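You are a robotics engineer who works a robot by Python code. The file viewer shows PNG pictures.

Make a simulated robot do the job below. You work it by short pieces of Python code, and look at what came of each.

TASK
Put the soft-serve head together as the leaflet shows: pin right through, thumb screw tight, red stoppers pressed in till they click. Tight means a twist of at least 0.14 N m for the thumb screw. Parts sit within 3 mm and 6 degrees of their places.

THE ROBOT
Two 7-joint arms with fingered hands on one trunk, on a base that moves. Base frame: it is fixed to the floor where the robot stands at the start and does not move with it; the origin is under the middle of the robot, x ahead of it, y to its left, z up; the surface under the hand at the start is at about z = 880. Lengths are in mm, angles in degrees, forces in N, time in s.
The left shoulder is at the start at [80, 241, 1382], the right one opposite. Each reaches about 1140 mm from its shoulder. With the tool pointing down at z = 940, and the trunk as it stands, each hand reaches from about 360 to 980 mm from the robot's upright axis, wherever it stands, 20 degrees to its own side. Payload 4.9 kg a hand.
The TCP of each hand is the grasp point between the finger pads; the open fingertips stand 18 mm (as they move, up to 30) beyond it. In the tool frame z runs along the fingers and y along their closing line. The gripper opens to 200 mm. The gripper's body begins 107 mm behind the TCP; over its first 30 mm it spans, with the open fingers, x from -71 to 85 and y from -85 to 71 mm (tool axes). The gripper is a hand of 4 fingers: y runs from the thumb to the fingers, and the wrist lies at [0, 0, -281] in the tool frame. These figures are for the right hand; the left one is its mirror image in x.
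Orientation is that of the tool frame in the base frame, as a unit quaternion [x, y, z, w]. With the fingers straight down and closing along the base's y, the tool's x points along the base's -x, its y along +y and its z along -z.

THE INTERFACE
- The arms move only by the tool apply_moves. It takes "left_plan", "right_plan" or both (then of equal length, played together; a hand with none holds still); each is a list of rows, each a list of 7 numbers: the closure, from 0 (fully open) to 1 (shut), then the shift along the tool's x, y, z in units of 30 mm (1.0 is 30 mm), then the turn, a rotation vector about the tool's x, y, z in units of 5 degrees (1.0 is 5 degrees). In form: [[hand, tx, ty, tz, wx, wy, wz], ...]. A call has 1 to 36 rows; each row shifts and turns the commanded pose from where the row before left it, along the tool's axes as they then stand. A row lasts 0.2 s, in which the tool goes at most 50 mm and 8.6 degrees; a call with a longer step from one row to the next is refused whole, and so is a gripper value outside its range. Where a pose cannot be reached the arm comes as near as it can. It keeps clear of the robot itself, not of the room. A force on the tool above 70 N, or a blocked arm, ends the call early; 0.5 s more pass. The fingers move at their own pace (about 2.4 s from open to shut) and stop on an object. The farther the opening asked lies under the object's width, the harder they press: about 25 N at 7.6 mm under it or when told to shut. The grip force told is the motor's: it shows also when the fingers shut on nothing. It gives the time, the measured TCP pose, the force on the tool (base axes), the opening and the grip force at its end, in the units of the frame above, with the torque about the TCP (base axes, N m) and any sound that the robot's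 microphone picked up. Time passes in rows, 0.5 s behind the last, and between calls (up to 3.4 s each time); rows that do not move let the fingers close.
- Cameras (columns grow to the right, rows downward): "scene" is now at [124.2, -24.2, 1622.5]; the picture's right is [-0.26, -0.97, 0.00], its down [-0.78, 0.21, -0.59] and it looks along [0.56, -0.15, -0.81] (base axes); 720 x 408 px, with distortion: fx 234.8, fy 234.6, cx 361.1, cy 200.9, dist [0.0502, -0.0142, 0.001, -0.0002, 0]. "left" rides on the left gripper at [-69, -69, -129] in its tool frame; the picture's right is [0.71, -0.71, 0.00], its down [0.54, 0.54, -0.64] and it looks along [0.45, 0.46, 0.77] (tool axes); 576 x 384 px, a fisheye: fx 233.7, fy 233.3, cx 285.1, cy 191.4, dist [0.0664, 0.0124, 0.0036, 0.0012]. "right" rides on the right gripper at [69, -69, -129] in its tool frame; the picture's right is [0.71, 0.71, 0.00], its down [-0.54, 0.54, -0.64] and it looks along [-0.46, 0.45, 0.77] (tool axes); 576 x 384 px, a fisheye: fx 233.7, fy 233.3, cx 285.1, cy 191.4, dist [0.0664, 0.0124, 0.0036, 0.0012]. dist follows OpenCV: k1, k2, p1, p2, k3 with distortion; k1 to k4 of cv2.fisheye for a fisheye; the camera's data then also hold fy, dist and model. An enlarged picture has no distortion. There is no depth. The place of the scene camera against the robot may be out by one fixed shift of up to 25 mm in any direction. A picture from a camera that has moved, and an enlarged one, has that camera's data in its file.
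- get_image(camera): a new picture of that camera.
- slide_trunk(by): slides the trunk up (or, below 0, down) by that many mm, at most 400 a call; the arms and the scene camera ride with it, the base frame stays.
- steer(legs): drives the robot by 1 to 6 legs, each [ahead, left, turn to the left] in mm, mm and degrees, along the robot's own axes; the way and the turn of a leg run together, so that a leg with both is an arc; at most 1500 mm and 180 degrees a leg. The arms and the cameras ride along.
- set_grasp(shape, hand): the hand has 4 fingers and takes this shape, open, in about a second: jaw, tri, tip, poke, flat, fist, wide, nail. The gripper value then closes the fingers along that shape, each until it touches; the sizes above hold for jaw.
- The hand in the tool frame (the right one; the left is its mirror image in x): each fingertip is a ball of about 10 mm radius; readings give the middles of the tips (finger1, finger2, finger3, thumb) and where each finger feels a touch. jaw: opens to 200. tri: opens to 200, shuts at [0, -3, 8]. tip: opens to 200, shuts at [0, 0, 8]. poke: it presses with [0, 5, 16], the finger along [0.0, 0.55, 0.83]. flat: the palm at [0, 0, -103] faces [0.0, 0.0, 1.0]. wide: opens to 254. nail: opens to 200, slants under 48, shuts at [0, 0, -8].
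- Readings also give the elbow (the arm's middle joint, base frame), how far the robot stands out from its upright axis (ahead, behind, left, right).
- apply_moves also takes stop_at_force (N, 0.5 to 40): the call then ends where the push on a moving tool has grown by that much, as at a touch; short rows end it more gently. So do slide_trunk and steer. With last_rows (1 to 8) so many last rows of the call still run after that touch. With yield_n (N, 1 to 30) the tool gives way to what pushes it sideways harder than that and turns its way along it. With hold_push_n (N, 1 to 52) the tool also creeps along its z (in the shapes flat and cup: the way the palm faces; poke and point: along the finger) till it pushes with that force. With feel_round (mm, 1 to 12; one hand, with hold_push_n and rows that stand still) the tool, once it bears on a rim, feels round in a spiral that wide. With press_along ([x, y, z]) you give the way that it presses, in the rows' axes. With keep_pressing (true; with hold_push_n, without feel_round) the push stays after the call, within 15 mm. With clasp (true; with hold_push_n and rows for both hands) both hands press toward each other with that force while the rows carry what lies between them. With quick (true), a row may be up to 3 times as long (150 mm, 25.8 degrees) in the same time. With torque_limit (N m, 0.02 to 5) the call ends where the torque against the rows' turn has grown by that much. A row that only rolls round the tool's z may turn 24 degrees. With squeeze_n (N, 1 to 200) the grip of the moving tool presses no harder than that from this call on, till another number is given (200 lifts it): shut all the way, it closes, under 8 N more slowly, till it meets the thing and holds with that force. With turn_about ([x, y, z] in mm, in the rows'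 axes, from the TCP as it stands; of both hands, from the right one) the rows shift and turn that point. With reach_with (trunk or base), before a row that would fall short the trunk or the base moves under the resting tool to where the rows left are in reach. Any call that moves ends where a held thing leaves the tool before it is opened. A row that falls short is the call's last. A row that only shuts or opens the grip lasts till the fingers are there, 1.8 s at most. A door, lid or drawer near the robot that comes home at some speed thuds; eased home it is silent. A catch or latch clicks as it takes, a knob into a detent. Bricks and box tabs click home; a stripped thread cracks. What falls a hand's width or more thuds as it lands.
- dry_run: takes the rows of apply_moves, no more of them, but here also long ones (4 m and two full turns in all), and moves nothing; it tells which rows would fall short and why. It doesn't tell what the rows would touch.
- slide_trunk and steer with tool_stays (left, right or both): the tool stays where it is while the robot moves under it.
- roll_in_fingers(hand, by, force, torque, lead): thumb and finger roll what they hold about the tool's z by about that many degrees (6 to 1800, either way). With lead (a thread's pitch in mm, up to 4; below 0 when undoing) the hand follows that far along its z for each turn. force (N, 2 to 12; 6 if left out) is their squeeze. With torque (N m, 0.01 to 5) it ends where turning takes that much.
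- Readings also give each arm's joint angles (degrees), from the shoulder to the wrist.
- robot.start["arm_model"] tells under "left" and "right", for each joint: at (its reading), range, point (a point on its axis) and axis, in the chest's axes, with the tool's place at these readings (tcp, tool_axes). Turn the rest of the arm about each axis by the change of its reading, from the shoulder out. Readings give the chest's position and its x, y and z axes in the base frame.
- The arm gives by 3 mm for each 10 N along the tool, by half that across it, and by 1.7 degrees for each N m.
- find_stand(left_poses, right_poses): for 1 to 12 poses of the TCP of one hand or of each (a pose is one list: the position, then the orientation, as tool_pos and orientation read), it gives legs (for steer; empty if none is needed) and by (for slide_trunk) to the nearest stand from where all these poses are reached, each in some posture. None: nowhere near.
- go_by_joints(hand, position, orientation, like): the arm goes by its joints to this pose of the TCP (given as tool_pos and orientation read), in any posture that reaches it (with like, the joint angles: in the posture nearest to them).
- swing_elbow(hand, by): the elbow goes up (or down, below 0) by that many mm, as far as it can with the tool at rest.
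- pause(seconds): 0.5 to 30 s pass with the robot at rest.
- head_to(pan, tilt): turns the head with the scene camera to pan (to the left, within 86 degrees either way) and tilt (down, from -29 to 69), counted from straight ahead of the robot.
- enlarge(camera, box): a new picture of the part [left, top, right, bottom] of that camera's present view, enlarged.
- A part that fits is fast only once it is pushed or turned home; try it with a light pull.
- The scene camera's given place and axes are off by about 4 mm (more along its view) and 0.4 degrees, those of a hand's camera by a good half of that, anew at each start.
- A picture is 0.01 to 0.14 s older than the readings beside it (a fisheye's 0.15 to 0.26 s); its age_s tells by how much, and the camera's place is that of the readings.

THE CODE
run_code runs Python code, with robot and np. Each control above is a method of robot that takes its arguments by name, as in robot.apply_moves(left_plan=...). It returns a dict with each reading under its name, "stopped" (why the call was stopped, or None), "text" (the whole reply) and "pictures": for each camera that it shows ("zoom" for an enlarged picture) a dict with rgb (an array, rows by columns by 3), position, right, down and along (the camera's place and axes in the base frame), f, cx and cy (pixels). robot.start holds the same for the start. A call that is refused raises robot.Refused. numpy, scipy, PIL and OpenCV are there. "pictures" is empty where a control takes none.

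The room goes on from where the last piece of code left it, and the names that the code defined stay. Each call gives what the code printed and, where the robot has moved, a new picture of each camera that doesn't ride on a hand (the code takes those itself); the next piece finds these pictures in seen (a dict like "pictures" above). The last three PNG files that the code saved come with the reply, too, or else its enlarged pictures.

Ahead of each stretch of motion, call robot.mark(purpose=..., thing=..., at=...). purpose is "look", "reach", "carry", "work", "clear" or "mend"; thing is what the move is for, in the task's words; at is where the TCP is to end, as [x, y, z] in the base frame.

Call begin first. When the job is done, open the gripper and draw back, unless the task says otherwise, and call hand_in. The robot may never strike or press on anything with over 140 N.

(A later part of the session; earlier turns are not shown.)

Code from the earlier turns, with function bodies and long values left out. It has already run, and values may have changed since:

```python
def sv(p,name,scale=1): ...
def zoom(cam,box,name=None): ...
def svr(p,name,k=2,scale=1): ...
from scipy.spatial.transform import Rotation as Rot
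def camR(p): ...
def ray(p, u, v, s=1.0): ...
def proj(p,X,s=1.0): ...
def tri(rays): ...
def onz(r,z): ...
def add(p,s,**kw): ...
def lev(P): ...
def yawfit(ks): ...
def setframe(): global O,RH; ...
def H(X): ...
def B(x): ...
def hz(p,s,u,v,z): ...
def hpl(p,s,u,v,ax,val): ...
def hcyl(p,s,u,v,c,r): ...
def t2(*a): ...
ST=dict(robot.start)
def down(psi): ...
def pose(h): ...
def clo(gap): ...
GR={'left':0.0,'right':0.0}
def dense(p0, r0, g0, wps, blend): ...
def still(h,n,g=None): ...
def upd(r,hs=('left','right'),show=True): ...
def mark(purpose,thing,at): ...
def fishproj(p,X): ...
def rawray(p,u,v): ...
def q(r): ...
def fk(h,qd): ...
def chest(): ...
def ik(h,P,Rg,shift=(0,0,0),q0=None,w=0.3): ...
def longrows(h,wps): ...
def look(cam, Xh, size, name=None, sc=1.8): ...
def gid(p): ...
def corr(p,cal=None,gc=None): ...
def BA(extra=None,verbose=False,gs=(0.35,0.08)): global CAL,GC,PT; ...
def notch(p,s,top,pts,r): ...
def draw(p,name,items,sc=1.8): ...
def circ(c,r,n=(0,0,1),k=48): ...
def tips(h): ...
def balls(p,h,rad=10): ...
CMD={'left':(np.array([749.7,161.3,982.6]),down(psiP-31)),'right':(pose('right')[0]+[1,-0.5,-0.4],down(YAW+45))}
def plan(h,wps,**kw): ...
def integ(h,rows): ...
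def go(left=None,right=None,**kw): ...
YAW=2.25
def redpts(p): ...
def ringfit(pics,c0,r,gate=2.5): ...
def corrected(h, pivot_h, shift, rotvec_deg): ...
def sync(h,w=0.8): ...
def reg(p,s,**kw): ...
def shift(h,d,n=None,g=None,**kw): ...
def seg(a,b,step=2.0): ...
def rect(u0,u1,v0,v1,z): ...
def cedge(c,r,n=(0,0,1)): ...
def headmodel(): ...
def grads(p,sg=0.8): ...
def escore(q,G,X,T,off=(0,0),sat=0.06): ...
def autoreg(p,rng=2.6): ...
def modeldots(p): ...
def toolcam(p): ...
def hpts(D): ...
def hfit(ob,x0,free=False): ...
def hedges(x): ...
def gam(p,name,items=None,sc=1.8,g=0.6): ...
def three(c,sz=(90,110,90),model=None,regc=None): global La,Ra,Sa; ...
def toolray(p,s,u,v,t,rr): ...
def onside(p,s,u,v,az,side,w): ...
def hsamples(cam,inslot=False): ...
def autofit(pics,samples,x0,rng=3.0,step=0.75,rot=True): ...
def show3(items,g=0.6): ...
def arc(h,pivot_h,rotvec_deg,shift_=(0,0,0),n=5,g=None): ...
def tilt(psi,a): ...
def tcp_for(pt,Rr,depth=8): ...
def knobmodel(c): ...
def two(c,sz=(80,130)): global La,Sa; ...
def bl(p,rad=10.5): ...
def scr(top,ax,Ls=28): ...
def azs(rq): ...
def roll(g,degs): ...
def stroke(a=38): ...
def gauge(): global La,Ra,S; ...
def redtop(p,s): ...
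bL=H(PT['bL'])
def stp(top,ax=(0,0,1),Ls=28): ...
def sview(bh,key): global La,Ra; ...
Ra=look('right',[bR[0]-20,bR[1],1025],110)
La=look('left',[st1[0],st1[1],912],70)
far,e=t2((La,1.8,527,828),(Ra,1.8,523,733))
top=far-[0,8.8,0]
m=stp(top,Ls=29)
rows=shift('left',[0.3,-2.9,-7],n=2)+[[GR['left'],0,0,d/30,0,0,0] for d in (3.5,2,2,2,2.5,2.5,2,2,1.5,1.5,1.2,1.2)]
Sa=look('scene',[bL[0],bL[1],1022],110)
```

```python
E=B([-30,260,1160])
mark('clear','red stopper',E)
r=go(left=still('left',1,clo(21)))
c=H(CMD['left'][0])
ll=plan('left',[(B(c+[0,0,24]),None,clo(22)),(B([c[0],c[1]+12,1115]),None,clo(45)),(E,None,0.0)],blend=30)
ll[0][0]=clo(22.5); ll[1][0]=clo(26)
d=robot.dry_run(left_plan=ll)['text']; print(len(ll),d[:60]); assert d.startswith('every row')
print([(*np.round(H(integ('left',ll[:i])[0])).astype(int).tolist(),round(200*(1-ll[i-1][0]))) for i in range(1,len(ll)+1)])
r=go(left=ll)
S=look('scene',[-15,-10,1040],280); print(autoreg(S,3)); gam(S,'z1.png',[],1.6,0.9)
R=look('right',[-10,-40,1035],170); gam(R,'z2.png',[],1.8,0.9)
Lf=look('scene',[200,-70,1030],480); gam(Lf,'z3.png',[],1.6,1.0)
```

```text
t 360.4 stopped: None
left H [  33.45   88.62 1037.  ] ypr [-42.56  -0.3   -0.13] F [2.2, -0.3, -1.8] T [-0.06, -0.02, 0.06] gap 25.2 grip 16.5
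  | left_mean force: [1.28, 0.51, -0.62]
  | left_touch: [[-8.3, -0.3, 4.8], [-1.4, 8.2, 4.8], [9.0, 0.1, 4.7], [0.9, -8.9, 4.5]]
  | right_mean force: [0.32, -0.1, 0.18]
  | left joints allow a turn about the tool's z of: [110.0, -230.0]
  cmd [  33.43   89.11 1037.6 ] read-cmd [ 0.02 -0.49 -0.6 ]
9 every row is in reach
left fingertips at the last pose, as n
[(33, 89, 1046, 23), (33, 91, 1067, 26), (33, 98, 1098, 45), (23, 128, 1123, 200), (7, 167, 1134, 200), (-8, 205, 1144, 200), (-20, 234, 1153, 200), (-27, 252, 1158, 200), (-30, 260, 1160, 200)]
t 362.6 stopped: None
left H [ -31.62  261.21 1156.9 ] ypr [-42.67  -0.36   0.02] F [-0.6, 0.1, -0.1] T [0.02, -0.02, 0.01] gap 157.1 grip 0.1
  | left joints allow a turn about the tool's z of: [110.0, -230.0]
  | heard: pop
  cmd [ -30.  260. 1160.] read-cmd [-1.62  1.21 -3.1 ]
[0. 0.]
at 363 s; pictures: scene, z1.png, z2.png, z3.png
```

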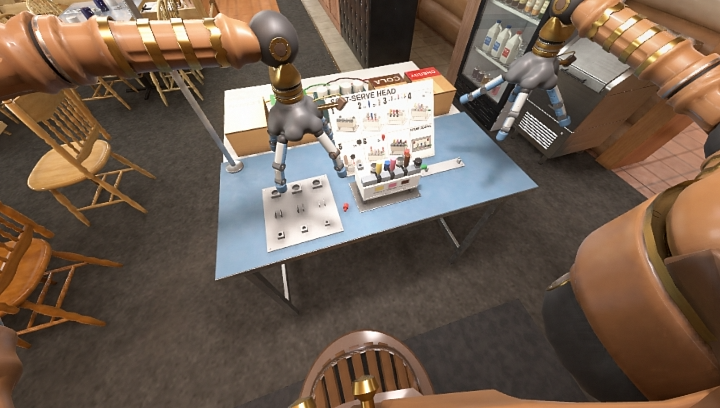

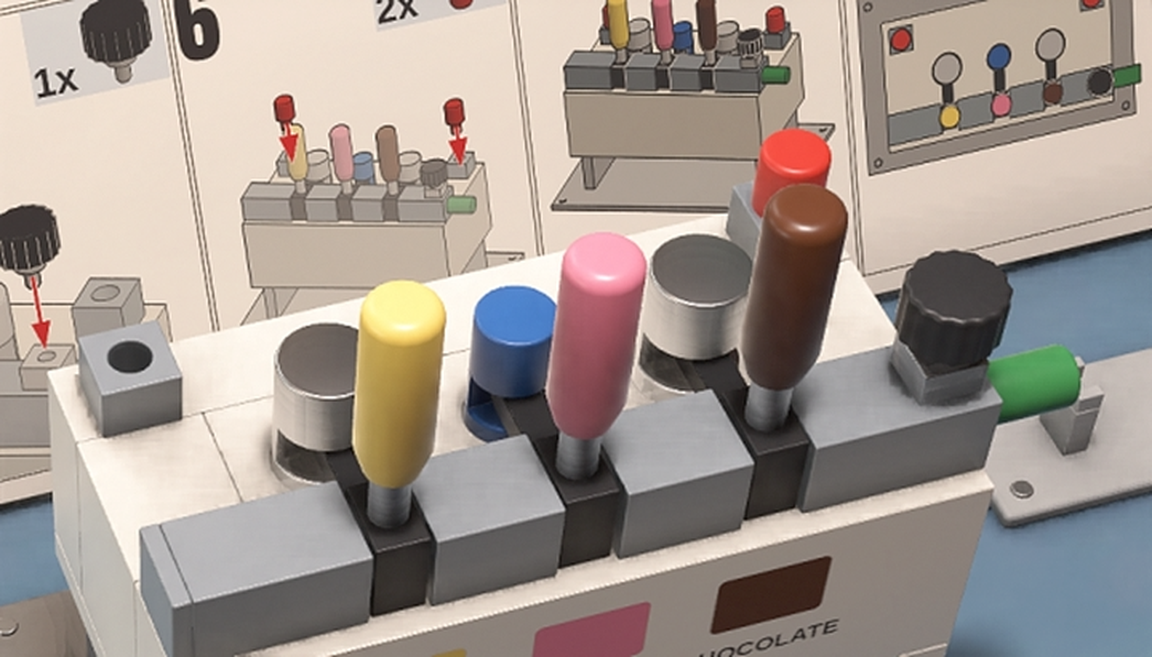

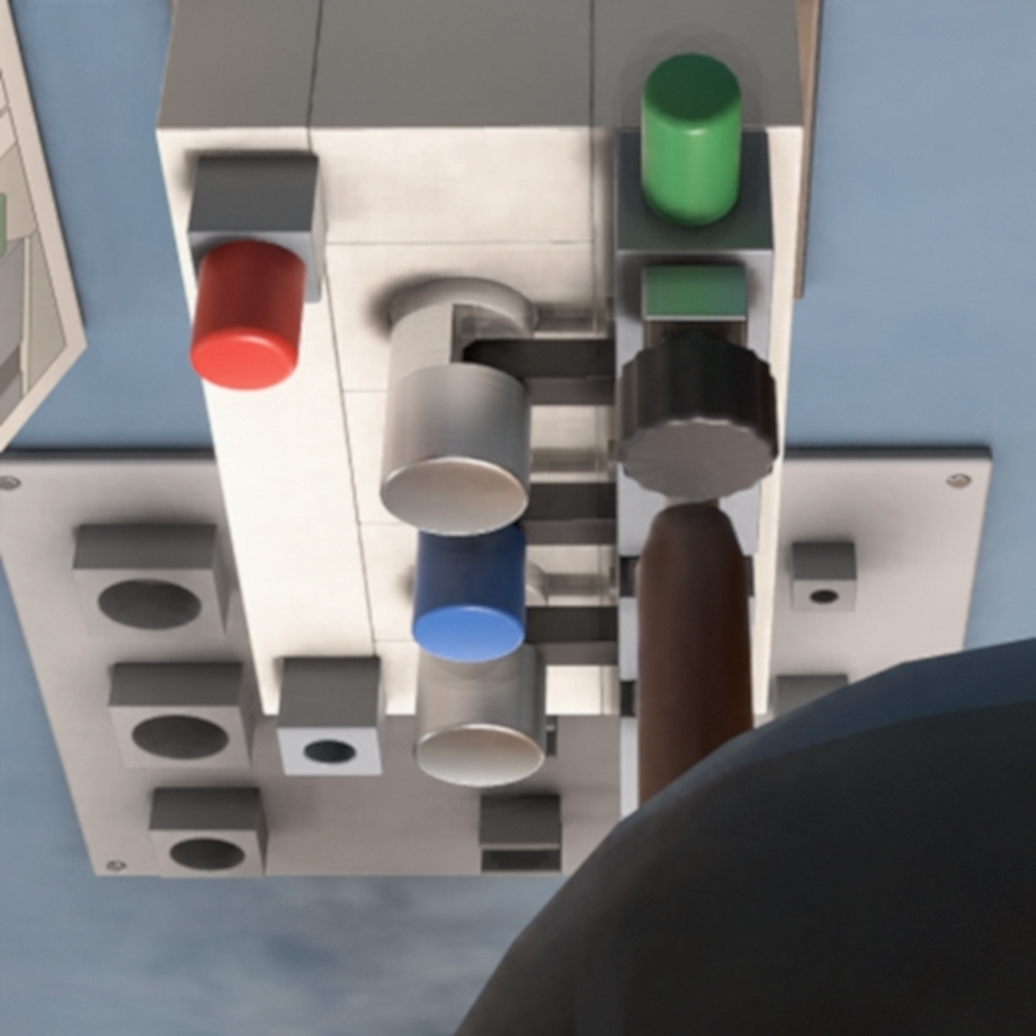

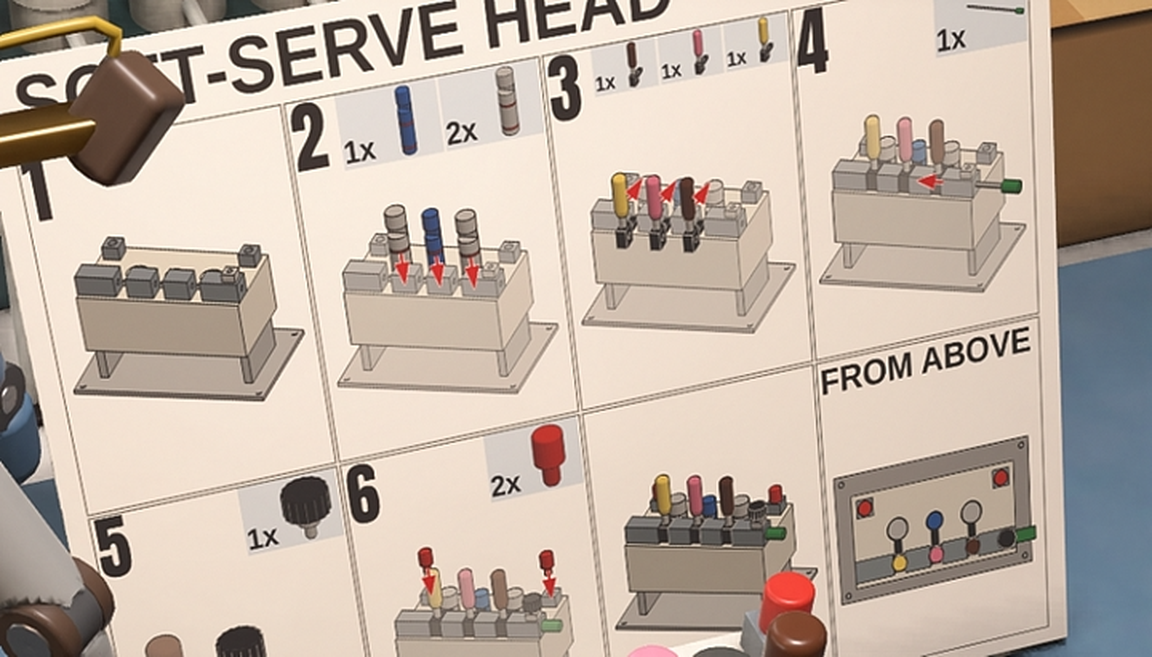

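```python
p=robot.get_image(camera='scene')['pictures']['scene']
im=p['rgb'].astype(int); m=(im[...,0]>130)&(im[...,1]<90)&(im[...,2]<100); m[:190]=0; m[230:]=0; m[:,:325]=0; m[:,360:]=0
ys,xs=np.nonzero(m); print(xs.mean(),ys.mean(),len(xs))
Sz=zoom('scene',[325,195,367,219]); Sz['cam']='scene'; gam(Sz,'z1.png',[],1.6,0.9)
print(hz(Sz,1.6,576,328,892))
pl=robot.get_image(camera='left')['pictures']['left']; sv(pl,'z2.png',2)
S2=zoom('scene',[270,160,430,250]); S2['cam']='scene'; gam(S2,'z3.png',[],1.6,0.9)
```

```text
345.5 207.625 8
[-39.66 167.24 892.  ]
at 363 s; pictures: z1.png, z2.png, z3.png
```

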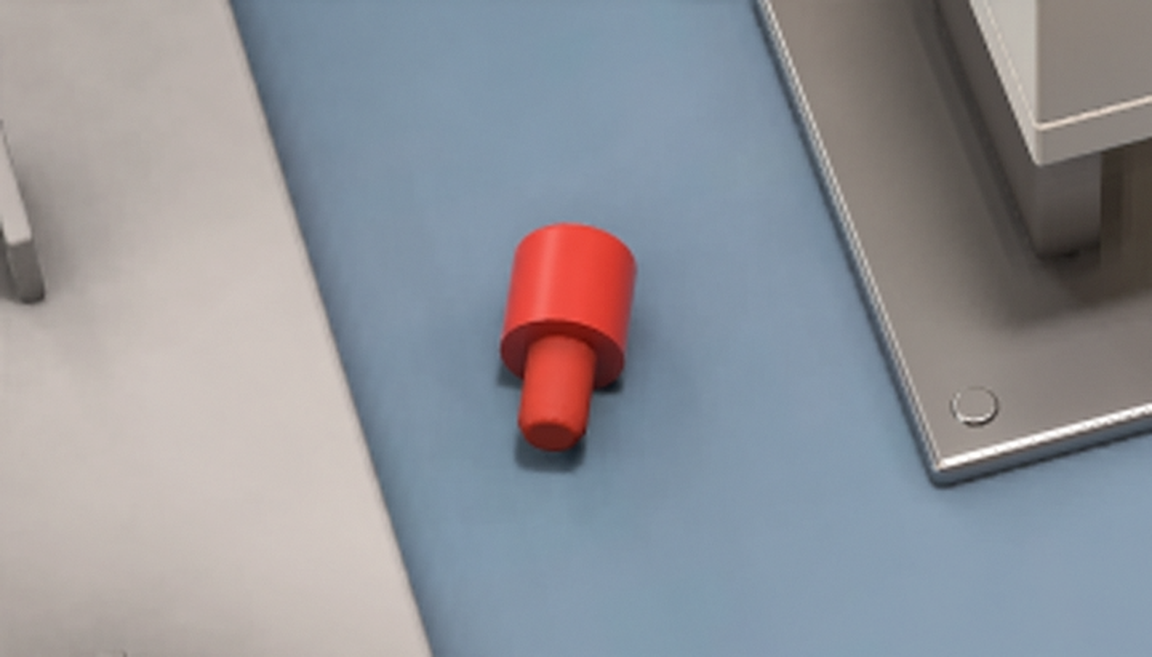

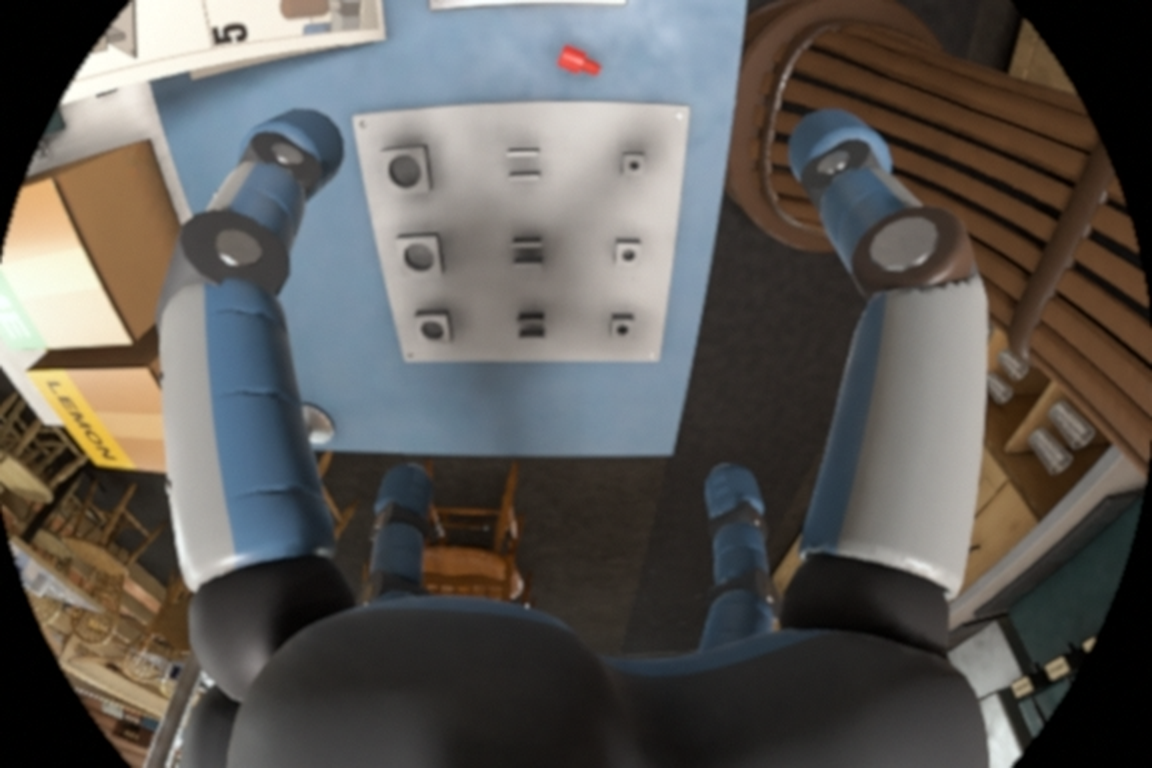

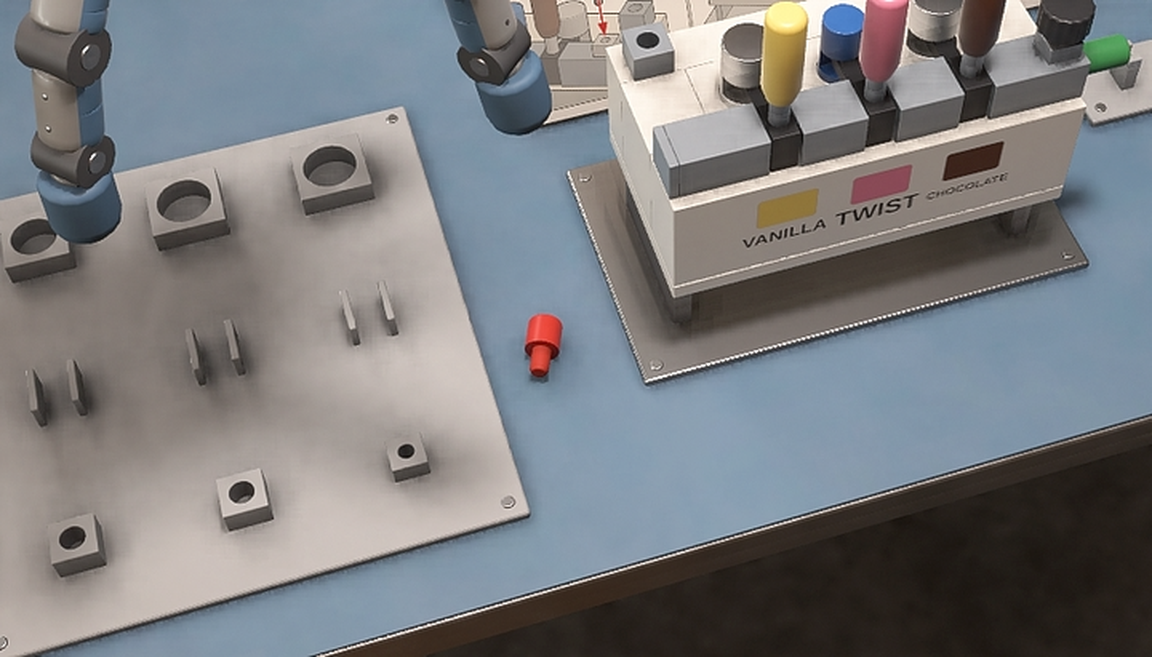

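```python
r=robot.pause(seconds=1.5); upd(r,['left']); print(ST['left_fingertips'])
Sz=look('scene',[-40,167,892],130); gam(Sz,'z1.png',[],1.6,0.9)
Lz=look('left',[-40,167,892],90); gam(Lz,'z2.png',[],1.8,0.9)
S2=look('scene',[-50,150,920],380); gam(S2,'z3.png',[],1.6,0.9)
```

```text
t 364.6 stopped: None
left H [ -31.83  261.12 1156.8 ] ypr [-42.71  -0.19  -0.17] F [-0.4, -0.1, 0.0] T [-0.01, 0.02, -0.02] gap 199.5 grip 0.0
  | left_mean force: [0.1, -0.12, 0.12]
  | right_mean force: [-0.08, 0.02, 0.17]
[[-109.4, -0.2, 8.1], [0.0, 109.8, 8.5], [109.2, -0.9, 8.3], [0.1, -109.0, 7.9]]
at 365 s; pictures: scene, z1.png, z2.png, z3.png
```

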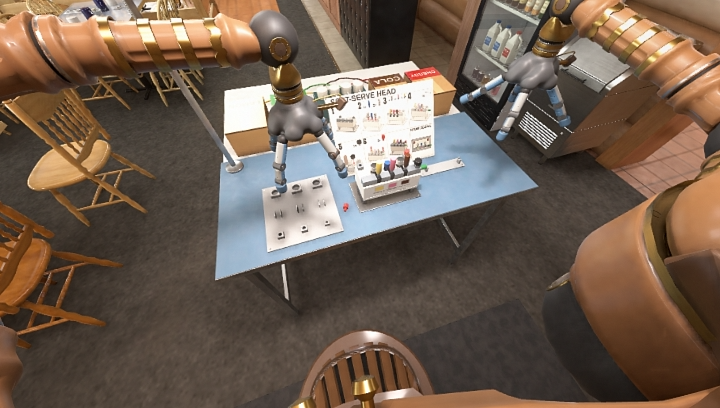

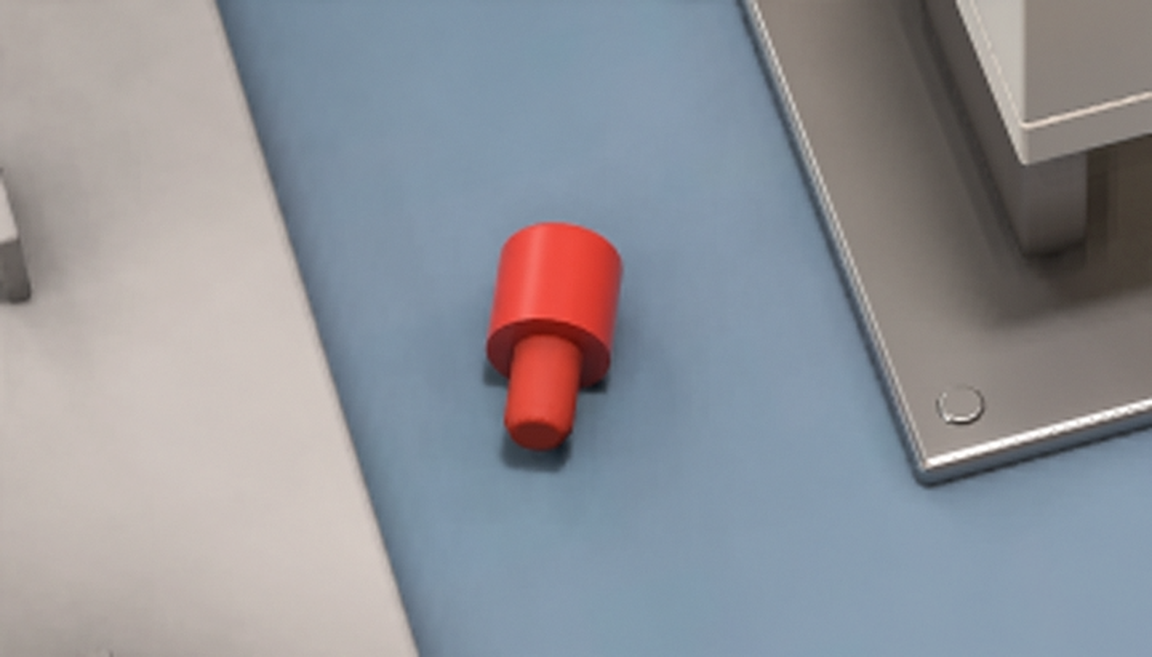

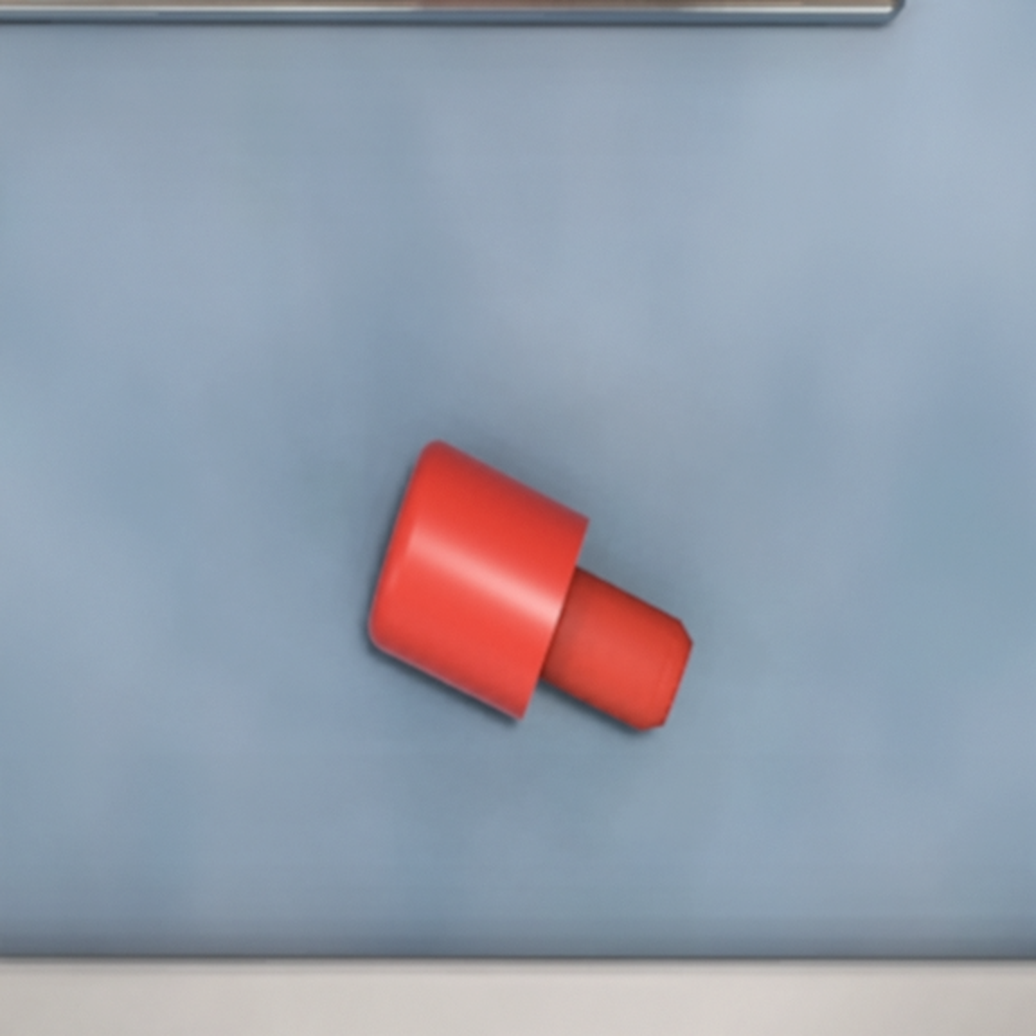

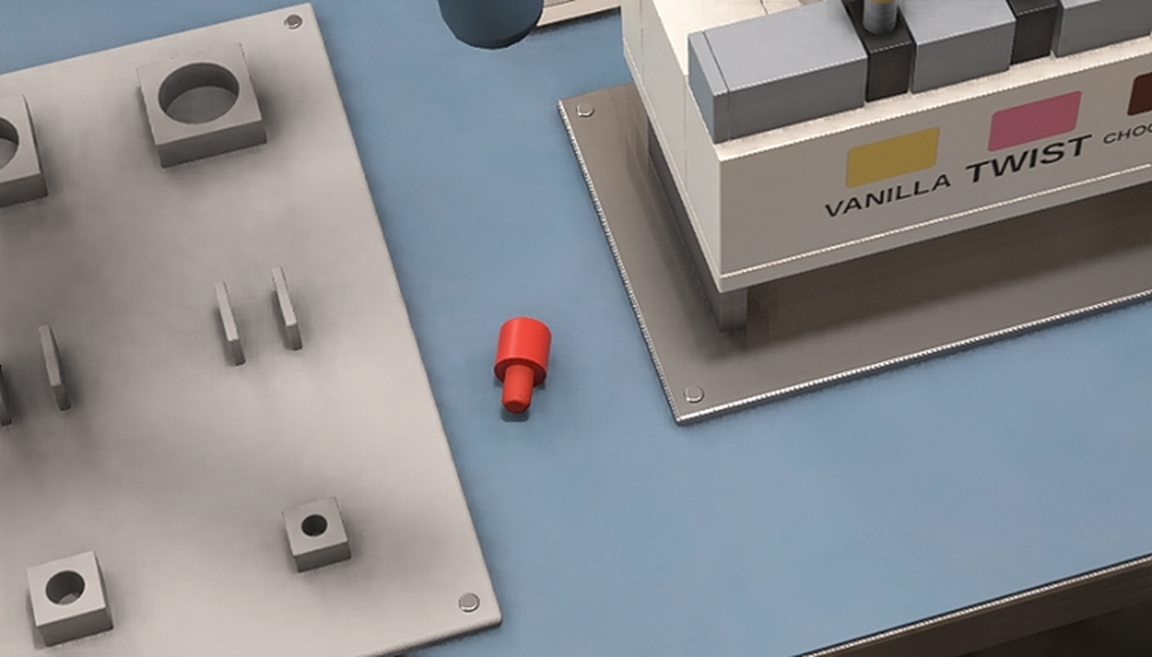

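```python
sh,e=t2((Lz,1.8,556,619),(Sz,1.6,549,353)); print('shoulder',sh,e)
te,e=t2((Lz,1.8,679,683),(Sz,1.6,538,434)); print('tip',te,e)
for z in(892,893): print('capend',hz(Lz,1.8,399,540,z), hz(Lz,1.8,589,519,z),hz(Lz,1.8,522,719,z))
print('plate corner',t2((Lz,1.8,900,8),(Sz,1.6,925,470)))
print('tray edge',hz(Lz,1.8,500,960,887))
for nm,uv,z in [('tray FR',(502,621),887),('tray RR',(311,3),887),('plate FL',(680,420),887),('plate RL',(557,101),887),('table edge1',(805,655),883.5),('table edge2',(1150,555),883.5),('head top FL',(722,158),1001),('lug FL',(714,96),1025),('lug RL',(688,33),1025)]:
    print(nm,hz(S2,1.6,*uv,z))
print('body bottom',hpl(S2,1.6,722,291,1,104))
print('plate tops',hz(S2,1.6,277,268,905),hz(S2,1.6,290,325,905), hpl(S2,1.6,293,348,2,887))
S3=look('scene',[-150,200,860],700); gam(S3,'z3.png',[],1.6,0.8)
```

```text
shoulder [-44.15 171.19 893.44] [0.86, 0.86]
tip [-57.05 176.33 893.59] [0.89, 0.89]
capend [-27.89 165.8  892.  ] [-47.17 164.06 892.  ] [-40.65 180.34 892.  ]
capend [-27.9  165.79 893.  ] [-47.14 164.05 893.  ] [-40.63 180.29 893.  ]
plate corner (array([-75.76, 125.39, 887.54]), [1.1, 1.1])
tray edge [-38.66 201.98 887.  ]
tray FR [-130.52  200.3   887.  ]
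tray RR [147.57 200.78 887.  ]
plate FL [-74.92 123.56 887.  ]
plate RL [ 72.34 125.07 887.  ]
table edge1 [-169.61  111.58  883.5 ]
table edge2 [-169.2    -7.04  883.5 ]
head top FL [ -59.21  103.92 1001.  ]
lug FL [ -54.32  104.9  1025.  ]
lug RL [ -28.09  104.8  1025.  ]
body bottom [-59.89 104.   932.85]
plate tops [ 15.   239.73 905.  ] [ -9.78 240.57 905.  ] [ -6.38 241.24 887.  ]
at 365 s; pictures: z3.png
```

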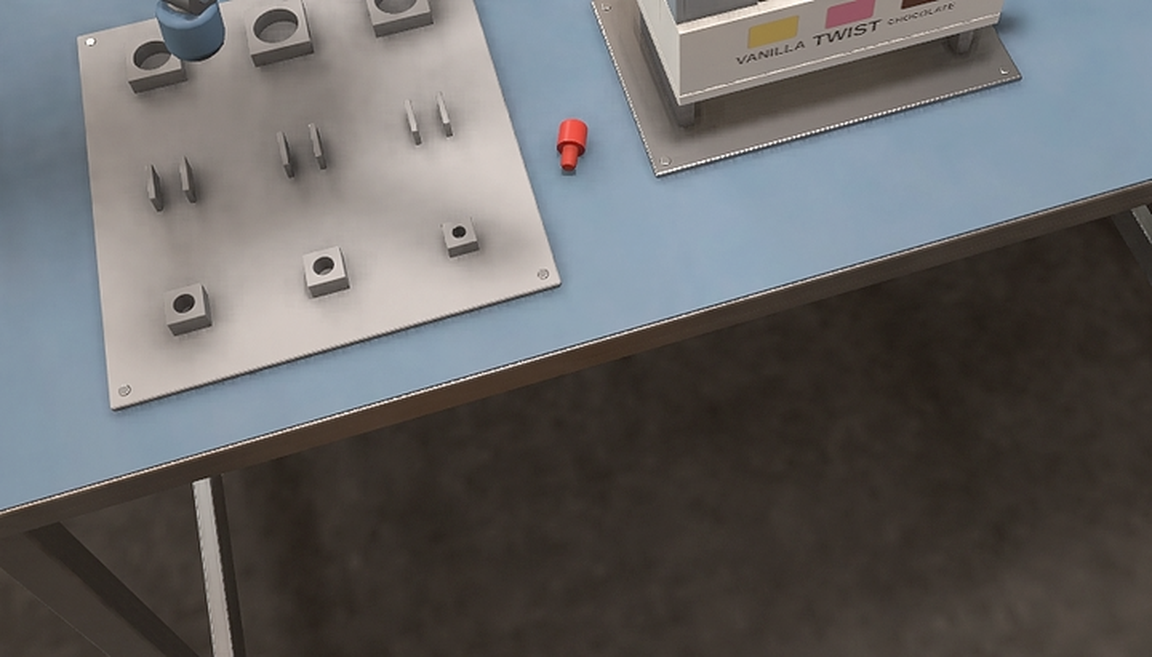

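```python
def Rt(psih,th=0,lean=0):
    return down(YAW+psih)*Rot.from_rotvec([np.radians(lean),0,0])*Rot.from_rotvec([0,np.radians(th),0])
def longrows(h,poses,g=0.8):
    p,r=CMD[h]; rows=[]
    for P,Rq in poses:
        rows.append([g,*map(float,r.inv().apply(P-p)/30),*map(float,np.degrees((r.inv()*Rq).as_rotvec())/5)]); p,r=P,Rq
    return rows
def at(c,Rq,off=8): return (B(c)-Rq.apply([0,0,off]),Rq)
cap=np.array([-36,168.5,893.]); 
def seq(p1,p2,p3,sg,ed,beta=60):
    S_=[at([-40,230,1100],Rt((p1-45)/2)),at([-38,200,1000],Rt(p1)),at(cap,Rt(p1)),at([-90,280,990],Rt(p1)),at([-90,290,990],Rt((p1+p2)/2)),at([-110,260,990],Rt(p2)),at(ed,Rt(p2)),at(ed,Rt(p2,sg*beta/2)),at(ed,Rt(p2,sg*beta)),at(np.array(ed)+[0,30,110],Rt(p2,sg*beta)),at([-80,220,1090],Rt((p2+p3)/2,sg*(beta-45))),at([33,110,1090],Rt(p3,-sg*(90-beta))),at([33,88,1028],Rt(p3,-sg*(90-beta)))]
    return S_
for nm,a in dict(A=(150,0,90,-1,[-135,163,893]),A2=(150,15,90,-1,[-135,150,893]),B1=(-30,165,250,1,[-135,170,893]),B2=(-30,-150,-100,1,[-135,130,893])).items():
    S_=seq(*a); print(nm,robot.dry_run(left_plan=longrows('left',S_))['text'].split('\n')[0][:330])
    q=None; out=[]
    for P,Rq in S_:
        q,err,mg,el=ik('left',P,Rq,q0=q); out.append((round(err,1),round(mg)))
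    print(out); print('   lean dir',np.round(-(RH.T@S_[8][1].apply([0,0,1])),2),np.round(-(RH.T@S_[-1][1].apply([0,0,1])),2))
```

```text
A every row is in reach
[(np.float64(0.0), 28), (np.float64(0.0), 28), (np.float64(0.0), 30), (np.float64(0.0), 24), (np.float64(0.0), 32), (np.float64(0.0), 31), (np.float64(0.0), 38), (np.float64(0.0), 26), (np.float64(0.0), 4), (np.float64(0.0), 10), (np.float64(0.0), 24), (np.float64(0.0), 44), (np.float64(0.0), 48)]
   lean dir [-0.87 -0.    0.5 ] [-0.    0.5   0.87]
A2 every row is in reach
[(np.float64(0.0), 28), (np.float64(0.0), 28), (np.float64(0.0), 30), (np.float64(0.0), 24), (np.float64(0.0), 32), (np.float64(0.0), 31), (np.float64(0.0), 38), (np.float64(0.0), 26), (np.float64(0.0), 8), (np.float64(0.0), 12), (np.float64(0.0), 23), (np.float64(0.0), 44), (np.float64(0.0), 48)]
   lean dir [-0.84 -0.22  0.5 ] [-0.    0.5   0.87]
B1 left hand would fall short: row 9, 10, 11, 12, 13 (row 9: joint 5, 7 at its end (1 is at the shoulder); short by 5.0 mm and 26.0 degrees; another posture of the arm reaches the last pose; with reach_with the robot looks for a place from which the rows are in reach)
[(np.float64(0.0), 28), (np.float64(0.0), 35), (np.float64(0.0), 39), (np.float64(0.0), 32), (np.float64(0.0), 32), (np.float64(0.0), 6), (np.float64(0.0), 6), (np.float64(0.0), 1), (np.float64(118.5), 0), (np.float64(85.4), 0), (np.float64(115.1), 0), (np.float64(109.6), 0), (np.float64(81.7), 0)]
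   lean dir [-0.84  0.22  0.5 ] [0.17 0.47 0.87]
B2 every row is in reach
[(np.float64(0.0), 28), (np.float64(0.0), 35), (np.float64(0.0), 39), (np.float64(0.0), 32), (np.float64(0.0), 32), (np.float64(0.0), 24), (np.float64(0.0), 31), (np.float64(0.0), 27), (np.float64(0.0), 11), (np.float64(0.0), 12), (np.float64(0.0), 23), (np.float64(0.0), 44), (np.float64(0.0), 47)]
   lean dir [-0.75 -0.43  0.5 ] [0.09 0.49 0.87]
at 365 s; pictures: scene
```

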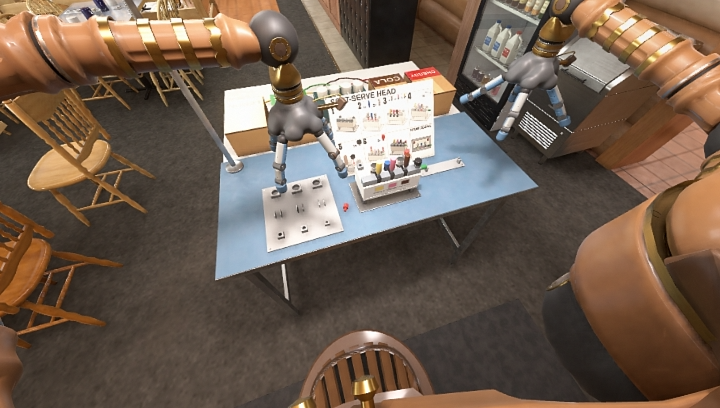

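```python
def handpts(rho,side):
    P=[];N=[]
    def seg(a,b,r,nm,k=6):
        for t in np.linspace(0,1,k): P.append([*(np.array(a)*(1-t)+np.array(b)*t),r]); N.append(nm)
    for s,nm in((1,'f2'),(-1,'th')):
        J=[(rho,8),(rho+14.5,-15),(55+(rho-15)*0.62,-45),(55,-100)]; J=[(0,s*a,b) for a,b in J]
        P.append([*J[0],9.5]); N.append(nm+'tip'); seg(np.array(J[0])*.6+np.array(J[1])*.4,J[1],11.5,nm); seg(J[1],J[2],12,nm); seg(J[2],J[3],12,nm)
        P.append([0,s*47,-125,24]); N.append('palm')
    for s,nm in((1,'s+'),(-1,'s-')):
        for J in ([(116,6),(108,-20),(92,-52),(55,-100)],[(146,-13),(126,-32),(98,-59),(55,-100)]):
            if side=='out' and J[0][0]==116: continue
            J=[(s*a,0,b) for a,b in J]; P.append([*J[0],10]); N.append(nm+'tip'); seg(np.array(J[0])*.6+np.array(J[1])*.4,J[1],11.5,nm); seg(J[1],J[2],12,nm); seg(J[2],J[3],12,nm)
        P.append([s*47,0,-125,24]); N.append('palm')
    seg((0,0,-150),(0,0,-281),45,'wrist'); P.append([-72,-72,-137,22]); N.append('cam'); seg((-35,-35,-150),(-69,-69,-140),10,'cam')
    return np.array(P,float),N
BOX=dict(body=([-59.5,-104,933],[48,104,1001]),lug=([-54,-105,1001],[-28,105,1025]),boss=([23,78,1001],[43,98.3,1017.3]),plate=([-75,-124,880],[72.5,124.5,887.5]),leg=([-50,86,887],[40,98,933]),table=([-169.4,-600,850],[500,520,884]),tray=([-130.5,201,880],[147.5,460,887.3]),h1=([-96,240,887],[-73,262,900]),h2=([-97,318,887],[-73,422,903]),h3=([-15,236,887],[18,425,910]),h4=([65,228,887],[115,435,906]))
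CAP=dict(yel=([-40,48,1025],[-40,48,1083],9.6),pink=([-40,0,1025],[-40,0,1083],9.6),pis=([0,48,1001],[0,48,1028],13.5))
def clear(P,Rq,rho=22,side='both',skip=()):
    pts,N=handpts(rho,side); X=np.array([H(P+Rq.apply(p[:3])) for p in pts]); out={}
    for k,(lo,hi) in BOX.items():
        lo,hi=np.array(lo),np.array(hi); q=np.maximum(lo-X,X-hi); out[k]=np.linalg.norm(np.maximum(q,0),axis=1)+np.minimum(q.max(1),0)-pts[:,3]
    for k,(a,b,r) in CAP.items():
        a,b=np.array(a,float),np.array(b,float); t=np.clip((X-a)@(b-a)/((b-a)@(b-a)),0,1); out[k]=np.linalg.norm(X-a-t[:,None]*(b-a),axis=1)-r-pts[:,3]
    dl=(113+(X[:,2]-880)*0.545-X[:,0])*0.878; out['leaf']=np.maximum(dl,np.maximum(X[:,1]-141,X[:,2]-1162))-pts[:,3]
    L_=[]
    for k,d in out.items():
        for nm in set(N):
            if (k,nm) in skip: continue
            L_.append((round(float(min(x for x,n in zip(d,N) if n==nm)),1),k,nm))
    return sorted(L_)
capg=np.array([-36.5,168.7,895.5])
for nm,Rq in dict(B=Rt(-30,0,0),Bl=Rt(-30,0,6),Bl2=Rt(-30,0,-6),A=Rt(150,0,6),A2=Rt(150,0,-6),B22=Rt(-22,0,6),A22=Rt(158,0,-6)).items():
    print(nm,np.round(-(RH.T@Rq.apply([0,0,1])),2),clear(*at(capg,Rq))[:7])
for nm,(ps,sg,ed) in dict(A=(10,-1,[-137,155,893.5]),B=(-150,1,[-140,135,893.5])).items():
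    for b in (0,15,30,45,55): print(nm,b,clear(*at(ed,Rt(ps,sg*b)))[:6])
for ps,th in((90,35),(-90,-35),(-105,-35)): print(ps,clear(*at([33,88.3,1028],Rt(ps,th)),rho=17)[:5])
```

```text
B [-0. -0.  1.] [(-8.0, 'pis', 'cam'), (0.0, 'lug', 'palm'), (-0.0, 'plate', 's-tip'), (1.6, 'lug', 'cam'), (1.9, 'body', 's-'), (2.0, 'table', 'f2tip'), (2.0, 'table', 'thtip')]
Bl [0.05 0.09 0.99] [(-0.3, 'table', 'f2tip'), (-0.0, 'plate', 's-tip'), (2.0, 'tray', 's+tip'), (3.5, 'table', 's+tip'), (3.5, 'table', 's-tip'), (4.3, 'table', 'thtip'), (4.8, 'tray', 'f2')]
Bl2 [-0.05 -0.09  0.99] [(-15.1, 'pis', 'cam'), (-9.3, 'lug', 'cam'), (-7.2, 'yel', 'cam'), (-7.0, 'lug', 'palm'), (-4.4, 'body', 's-'), (-0.3, 'table', 'thtip'), (-0.0, 'plate', 's-tip')]
A [-0.05 -0.09  0.99] [(-7.0, 'lug', 'palm'), (-4.4, 'body', 's+'), (-0.3, 'table', 'f2tip'), (-0.0, 'plate', 's+tip'), (0.5, 'body', 'f2'), (2.1, 'body', 'palm'), (2.1, 'tray', 's-tip')]
A2 [0.05 0.09 0.99] [(-0.3, 'table', 'thtip'), (-0.0, 'plate', 's+tip'), (2.0, 'tray', 's-tip'), (3.5, 'table', 's+tip'), (3.5, 'table', 's-tip'), (4.3, 'table', 'f2tip'), (4.8, 'tray', 'th')]
B22 [0.04 0.1  0.99] [(-0.3, 'table', 'f2tip'), (0.0, 'plate', 's-tip'), (3.1, 'body', 'th'), (3.5, 'table', 's+tip'), (3.5, 'table', 's-tip'), (3.9, 'tray', 'f2tip'), (4.1, 'tray', 'f2')]
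A22 [0.04 0.1  0.99] [(-0.3, 'table', 'thtip'), (0.0, 'plate', 's+tip'), (3.1, 'body', 'f2'), (3.5, 'table', 's+tip'), (3.5, 'table', 's-tip'), (3.9, 'tray', 'thtip'), (4.1, 'tray', 'th')]
A 0 [(-8.5, 'lug', 'cam'), (-0.0, 'table', 'f2tip'), (-0.0, 'table', 'thtip'), (1.5, 'table', 's-tip'), (7.2, 'table', 'f2'), (7.2, 'table', 'th')]
A 15 [(-0.0, 'table', 'f2tip'), (-0.0, 'table', 'thtip'), (6.9, 'table', 'f2'), (6.9, 'table', 'th'), (16.4, 'tray', 'f2'), (17.6, 'tray', 'f2tip')]
A 30 [(-0.0, 'table', 'f2tip'), (-0.0, 'table', 'thtip'), (6.0, 'table', 'f2'), (6.0, 'table', 'th'), (17.3, 'tray', 'f2'), (17.6, 'tray', 'f2tip')]
A 45 [(-0.0, 'table', 'f2tip'), (-0.0, 'table', 'thtip'), (4.5, 'table', 'f2'), (4.5, 'table', 'th'), (17.6, 'tray', 'f2tip'), (17.9, 'tray', 'f2')]
A 55 [(-0.0, 'table', 'f2tip'), (-0.0, 'table', 'thtip'), (3.3, 'table', 'f2'), (3.3, 'table', 'th'), (17.6, 'tray', 'f2tip'), (18.2, 'tray', 'f2')]
B 0 [(-0.0, 'table', 'f2tip'), (-0.0, 'table', 'thtip'), (1.5, 'table', 's+tip'), (1.5, 'tray', 's+tip'), (7.2, 'table', 'f2'), (7.2, 'table', 'th')]
B 15 [(-0.0, 'table', 'f2tip'), (-0.0, 'table', 'thtip'), (6.9, 'table', 'f2'), (6.9, 'table', 'th'), (29.5, 'tray', 's+tip'), (31.5, 'table', 's+tip')]
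B 30 [(-0.0, 'table', 'f2tip'), (-0.0, 'table', 'thtip'), (6.0, 'table', 'f2'), (6.0, 'table', 'th'), (42.1, 'tray', 'thtip'), (42.4, 'tray', 'th')]
B 45 [(-0.0, 'table', 'f2tip'), (-0.0, 'table', 'thtip'), (4.5, 'table', 'f2'), (4.5, 'table', 'th'), (42.1, 'tray', 'thtip'), (42.9, 'table', 's-')]
B 55 [(-0.0, 'table', 'f2tip'), (-0.0, 'table', 'thtip'), (3.3, 'table', 'f2'), (3.3, 'table', 'th'), (40.2, 'table', 's-'), (42.1, 'tray', 'thtip')]
90 [(3.3, 'boss', 'f2tip'), (3.3, 'boss', 'thtip'), (10.8, 'boss', 'f2'), (10.8, 'boss', 'th'), (17.5, 'body', 'f2tip')]
-90 [(3.3, 'boss', 'f2tip'), (3.3, 'boss', 'thtip'), (10.8, 'boss', 'f2'), (10.8, 'boss', 'th'), (17.5, 'body', 'thtip')]
-105 [(3.0, 'boss', 'f2tip'), (3.0, 'boss', 'thtip'), (9.6, 'boss', 'th'), (11.1, 'boss', 'f2'), (17.5, 'body', 'f2tip')]
at 365 s; pictures: none, as the robot has not moved
```

```python
SK=[(k,n) for k in('table','tray','plate') for n in('f2tip','thtip','s+tip','s-tip','f2','th')]
R1=Rt(-30,0,6.5)
print(clear(*at(capg,R1),skip=SK)[:7])
up=-(RH.T@R1.apply([0,0,1]))
hov=capg+up*40
ll=plan('left',[(at(capg+up*120+[0,25,0],R1)[0],R1,clo(40)),(at(hov,R1)[0],R1,clo(26))],blend=50,n=12)
for i,r_ in enumerate(ll): r_[0]=clo(max(26,200-22*(i+1)))
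for i in range(1,len(ll)+1):
    P,Rq=integ('left',ll[:i]); rho=max(23,110-8.3*(i-1)); print(np.round(H(P)),rho,clear(P,Rq,rho=rho,side='out')[:3])
print(robot.dry_run(left_plan=ll)['text'][:80])
```

```text
[(6.0, 'body', 's-'), (6.4, 'pis', 'cam'), (7.2, 'body', 'th'), (8.8, 'plate', 's-'), (9.2, 'tray', 's+'), (12.3, 'table', 's+'), (12.3, 'table', 's-')]
[ -30.  258. 1155.] 110.0 [(142.0, 'yel', 'thtip'), (142.4, 'yel', 'th'), (143.5, 'lug', 'thtip')]
[ -30.  254. 1145.] 101.7 [(133.7, 'lug', 'thtip'), (135.5, 'yel', 'th'), (135.8, 'yel', 'thtip')]
[ -30.  248. 1129.] 93.4 [(118.5, 'lug', 'thtip'), (122.7, 'lug', 'th'), (124.9, 'yel', 'th')]
[ -30.  239. 1107.] 85.1 [(98.3, 'lug', 'thtip'), (101.8, 'lug', 'th'), (111.7, 'boss', 's-tip')]
[ -30.  229. 1080.] 76.8 [(74.0, 'lug', 'thtip'), (76.3, 'lug', 'th'), (89.7, 'boss', 's-tip')]
[ -30.  217. 1051.] 68.5 [(51.5, 'lug', 'th'), (51.8, 'lug', 'thtip'), (64.7, 'body', 'thtip')]
[ -30.  206. 1022.] 60.199999999999996 [(33.0, 'lug', 'th'), (39.2, 'lug', 'thtip'), (42.8, 'body', 'th')]
[-31. 195. 995.] 51.89999999999999 [(21.7, 'lug', 'th'), (27.3, 'body', 'th'), (35.8, 'lug', 'thtip')]
[-32. 186. 974.] 43.599999999999994 [(13.8, 'lug', 'th'), (18.7, 'body', 'th'), (26.1, 'body', 's-')]
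[-33. 180. 958.] 35.3 [(11.1, 'lug', 'th'), (12.3, 'body', 'th'), (18.7, 'body', 's-')]
[-34. 175. 948.] 27.0 [(10.2, 'body', 'th'), (10.5, 'lug', 'th'), (14.7, 'body', 's-')]
[-34. 173. 943.] 23 [(10.3, 'body', 'th'), (11.2, 'lug', 'th'), (12.9, 'body', 's-')]
every row is in reach
left fingertips at the last pose, as now bent (base frame)
at 365 s; pictures: scene
```

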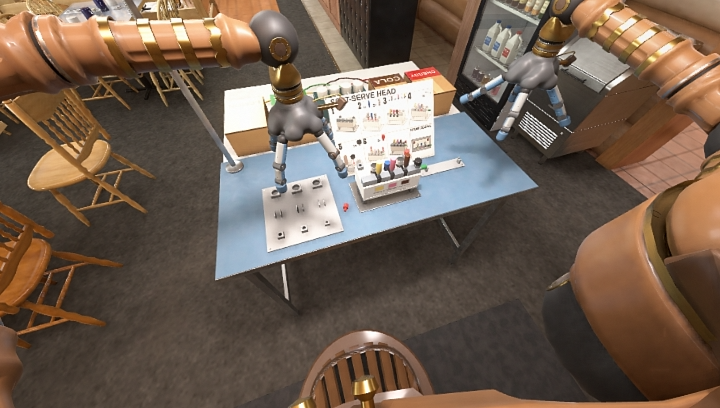

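```python
mark('mend','red stopper',at(capg,R1)[0])
r=robot.set_grasp(shape='tip',hand='left'); upd(r,['left']); GR['left']=0.0
ll=plan('left',[(at(capg+up*120+[0,32,0],R1)[0],R1,None),(at(hov+[0,7,0],R1)[0],R1,None)],blend=50,n=15)
for i,r_ in enumerate(ll): r_[0]=clo(max(26,200-22*(i+1)))
r=go(left=ll,stop_at_force=None) if False else go(left=ll)
print(ST['left_fingertips'])
La=look('left',cap,100); Sa=look('scene',cap+[0,0,20],200)
gam(La,'z1.png',balls(La,'left'),1.8,0.8); gam(Sa,'z2.png',[],1.6,0.8)
S2=look('scene',[-20,110,1020],330); gam(S2,'z3.png',[],1.6,0.9)
```

```text
t 365.6 stopped: None
left H [ -31.83  261.02 1156.8 ] ypr [-42.71  -0.19  -0.17] F [0.3, -0.5, 0.0] T [0.03, 0.01, 0.0] gap 199.8 grip 0.0
t 369.1 stopped: None
left H [-33.09 178.1  944.6 ] ypr [-27.8   -0.35  -6.65] F [0.4, -1.3, 0.2] T [-0.02, 0.0, 0.02] gap 26.0 grip 0.1
  | left joints allow a turn about the tool's z of: [130.0, -210.0]
  cmd [-33.78 180.41 943.19] read-cmd [ 0.7  -2.3   1.41]
[[-143.4, 0.5, -10.7], [0.2, 12.9, 3.3], [142.8, -0.2, -10.2], [0.1, -19.4, 5.4]]
at 369 s; pictures: scene, z1.png, z2.png, z3.png
```

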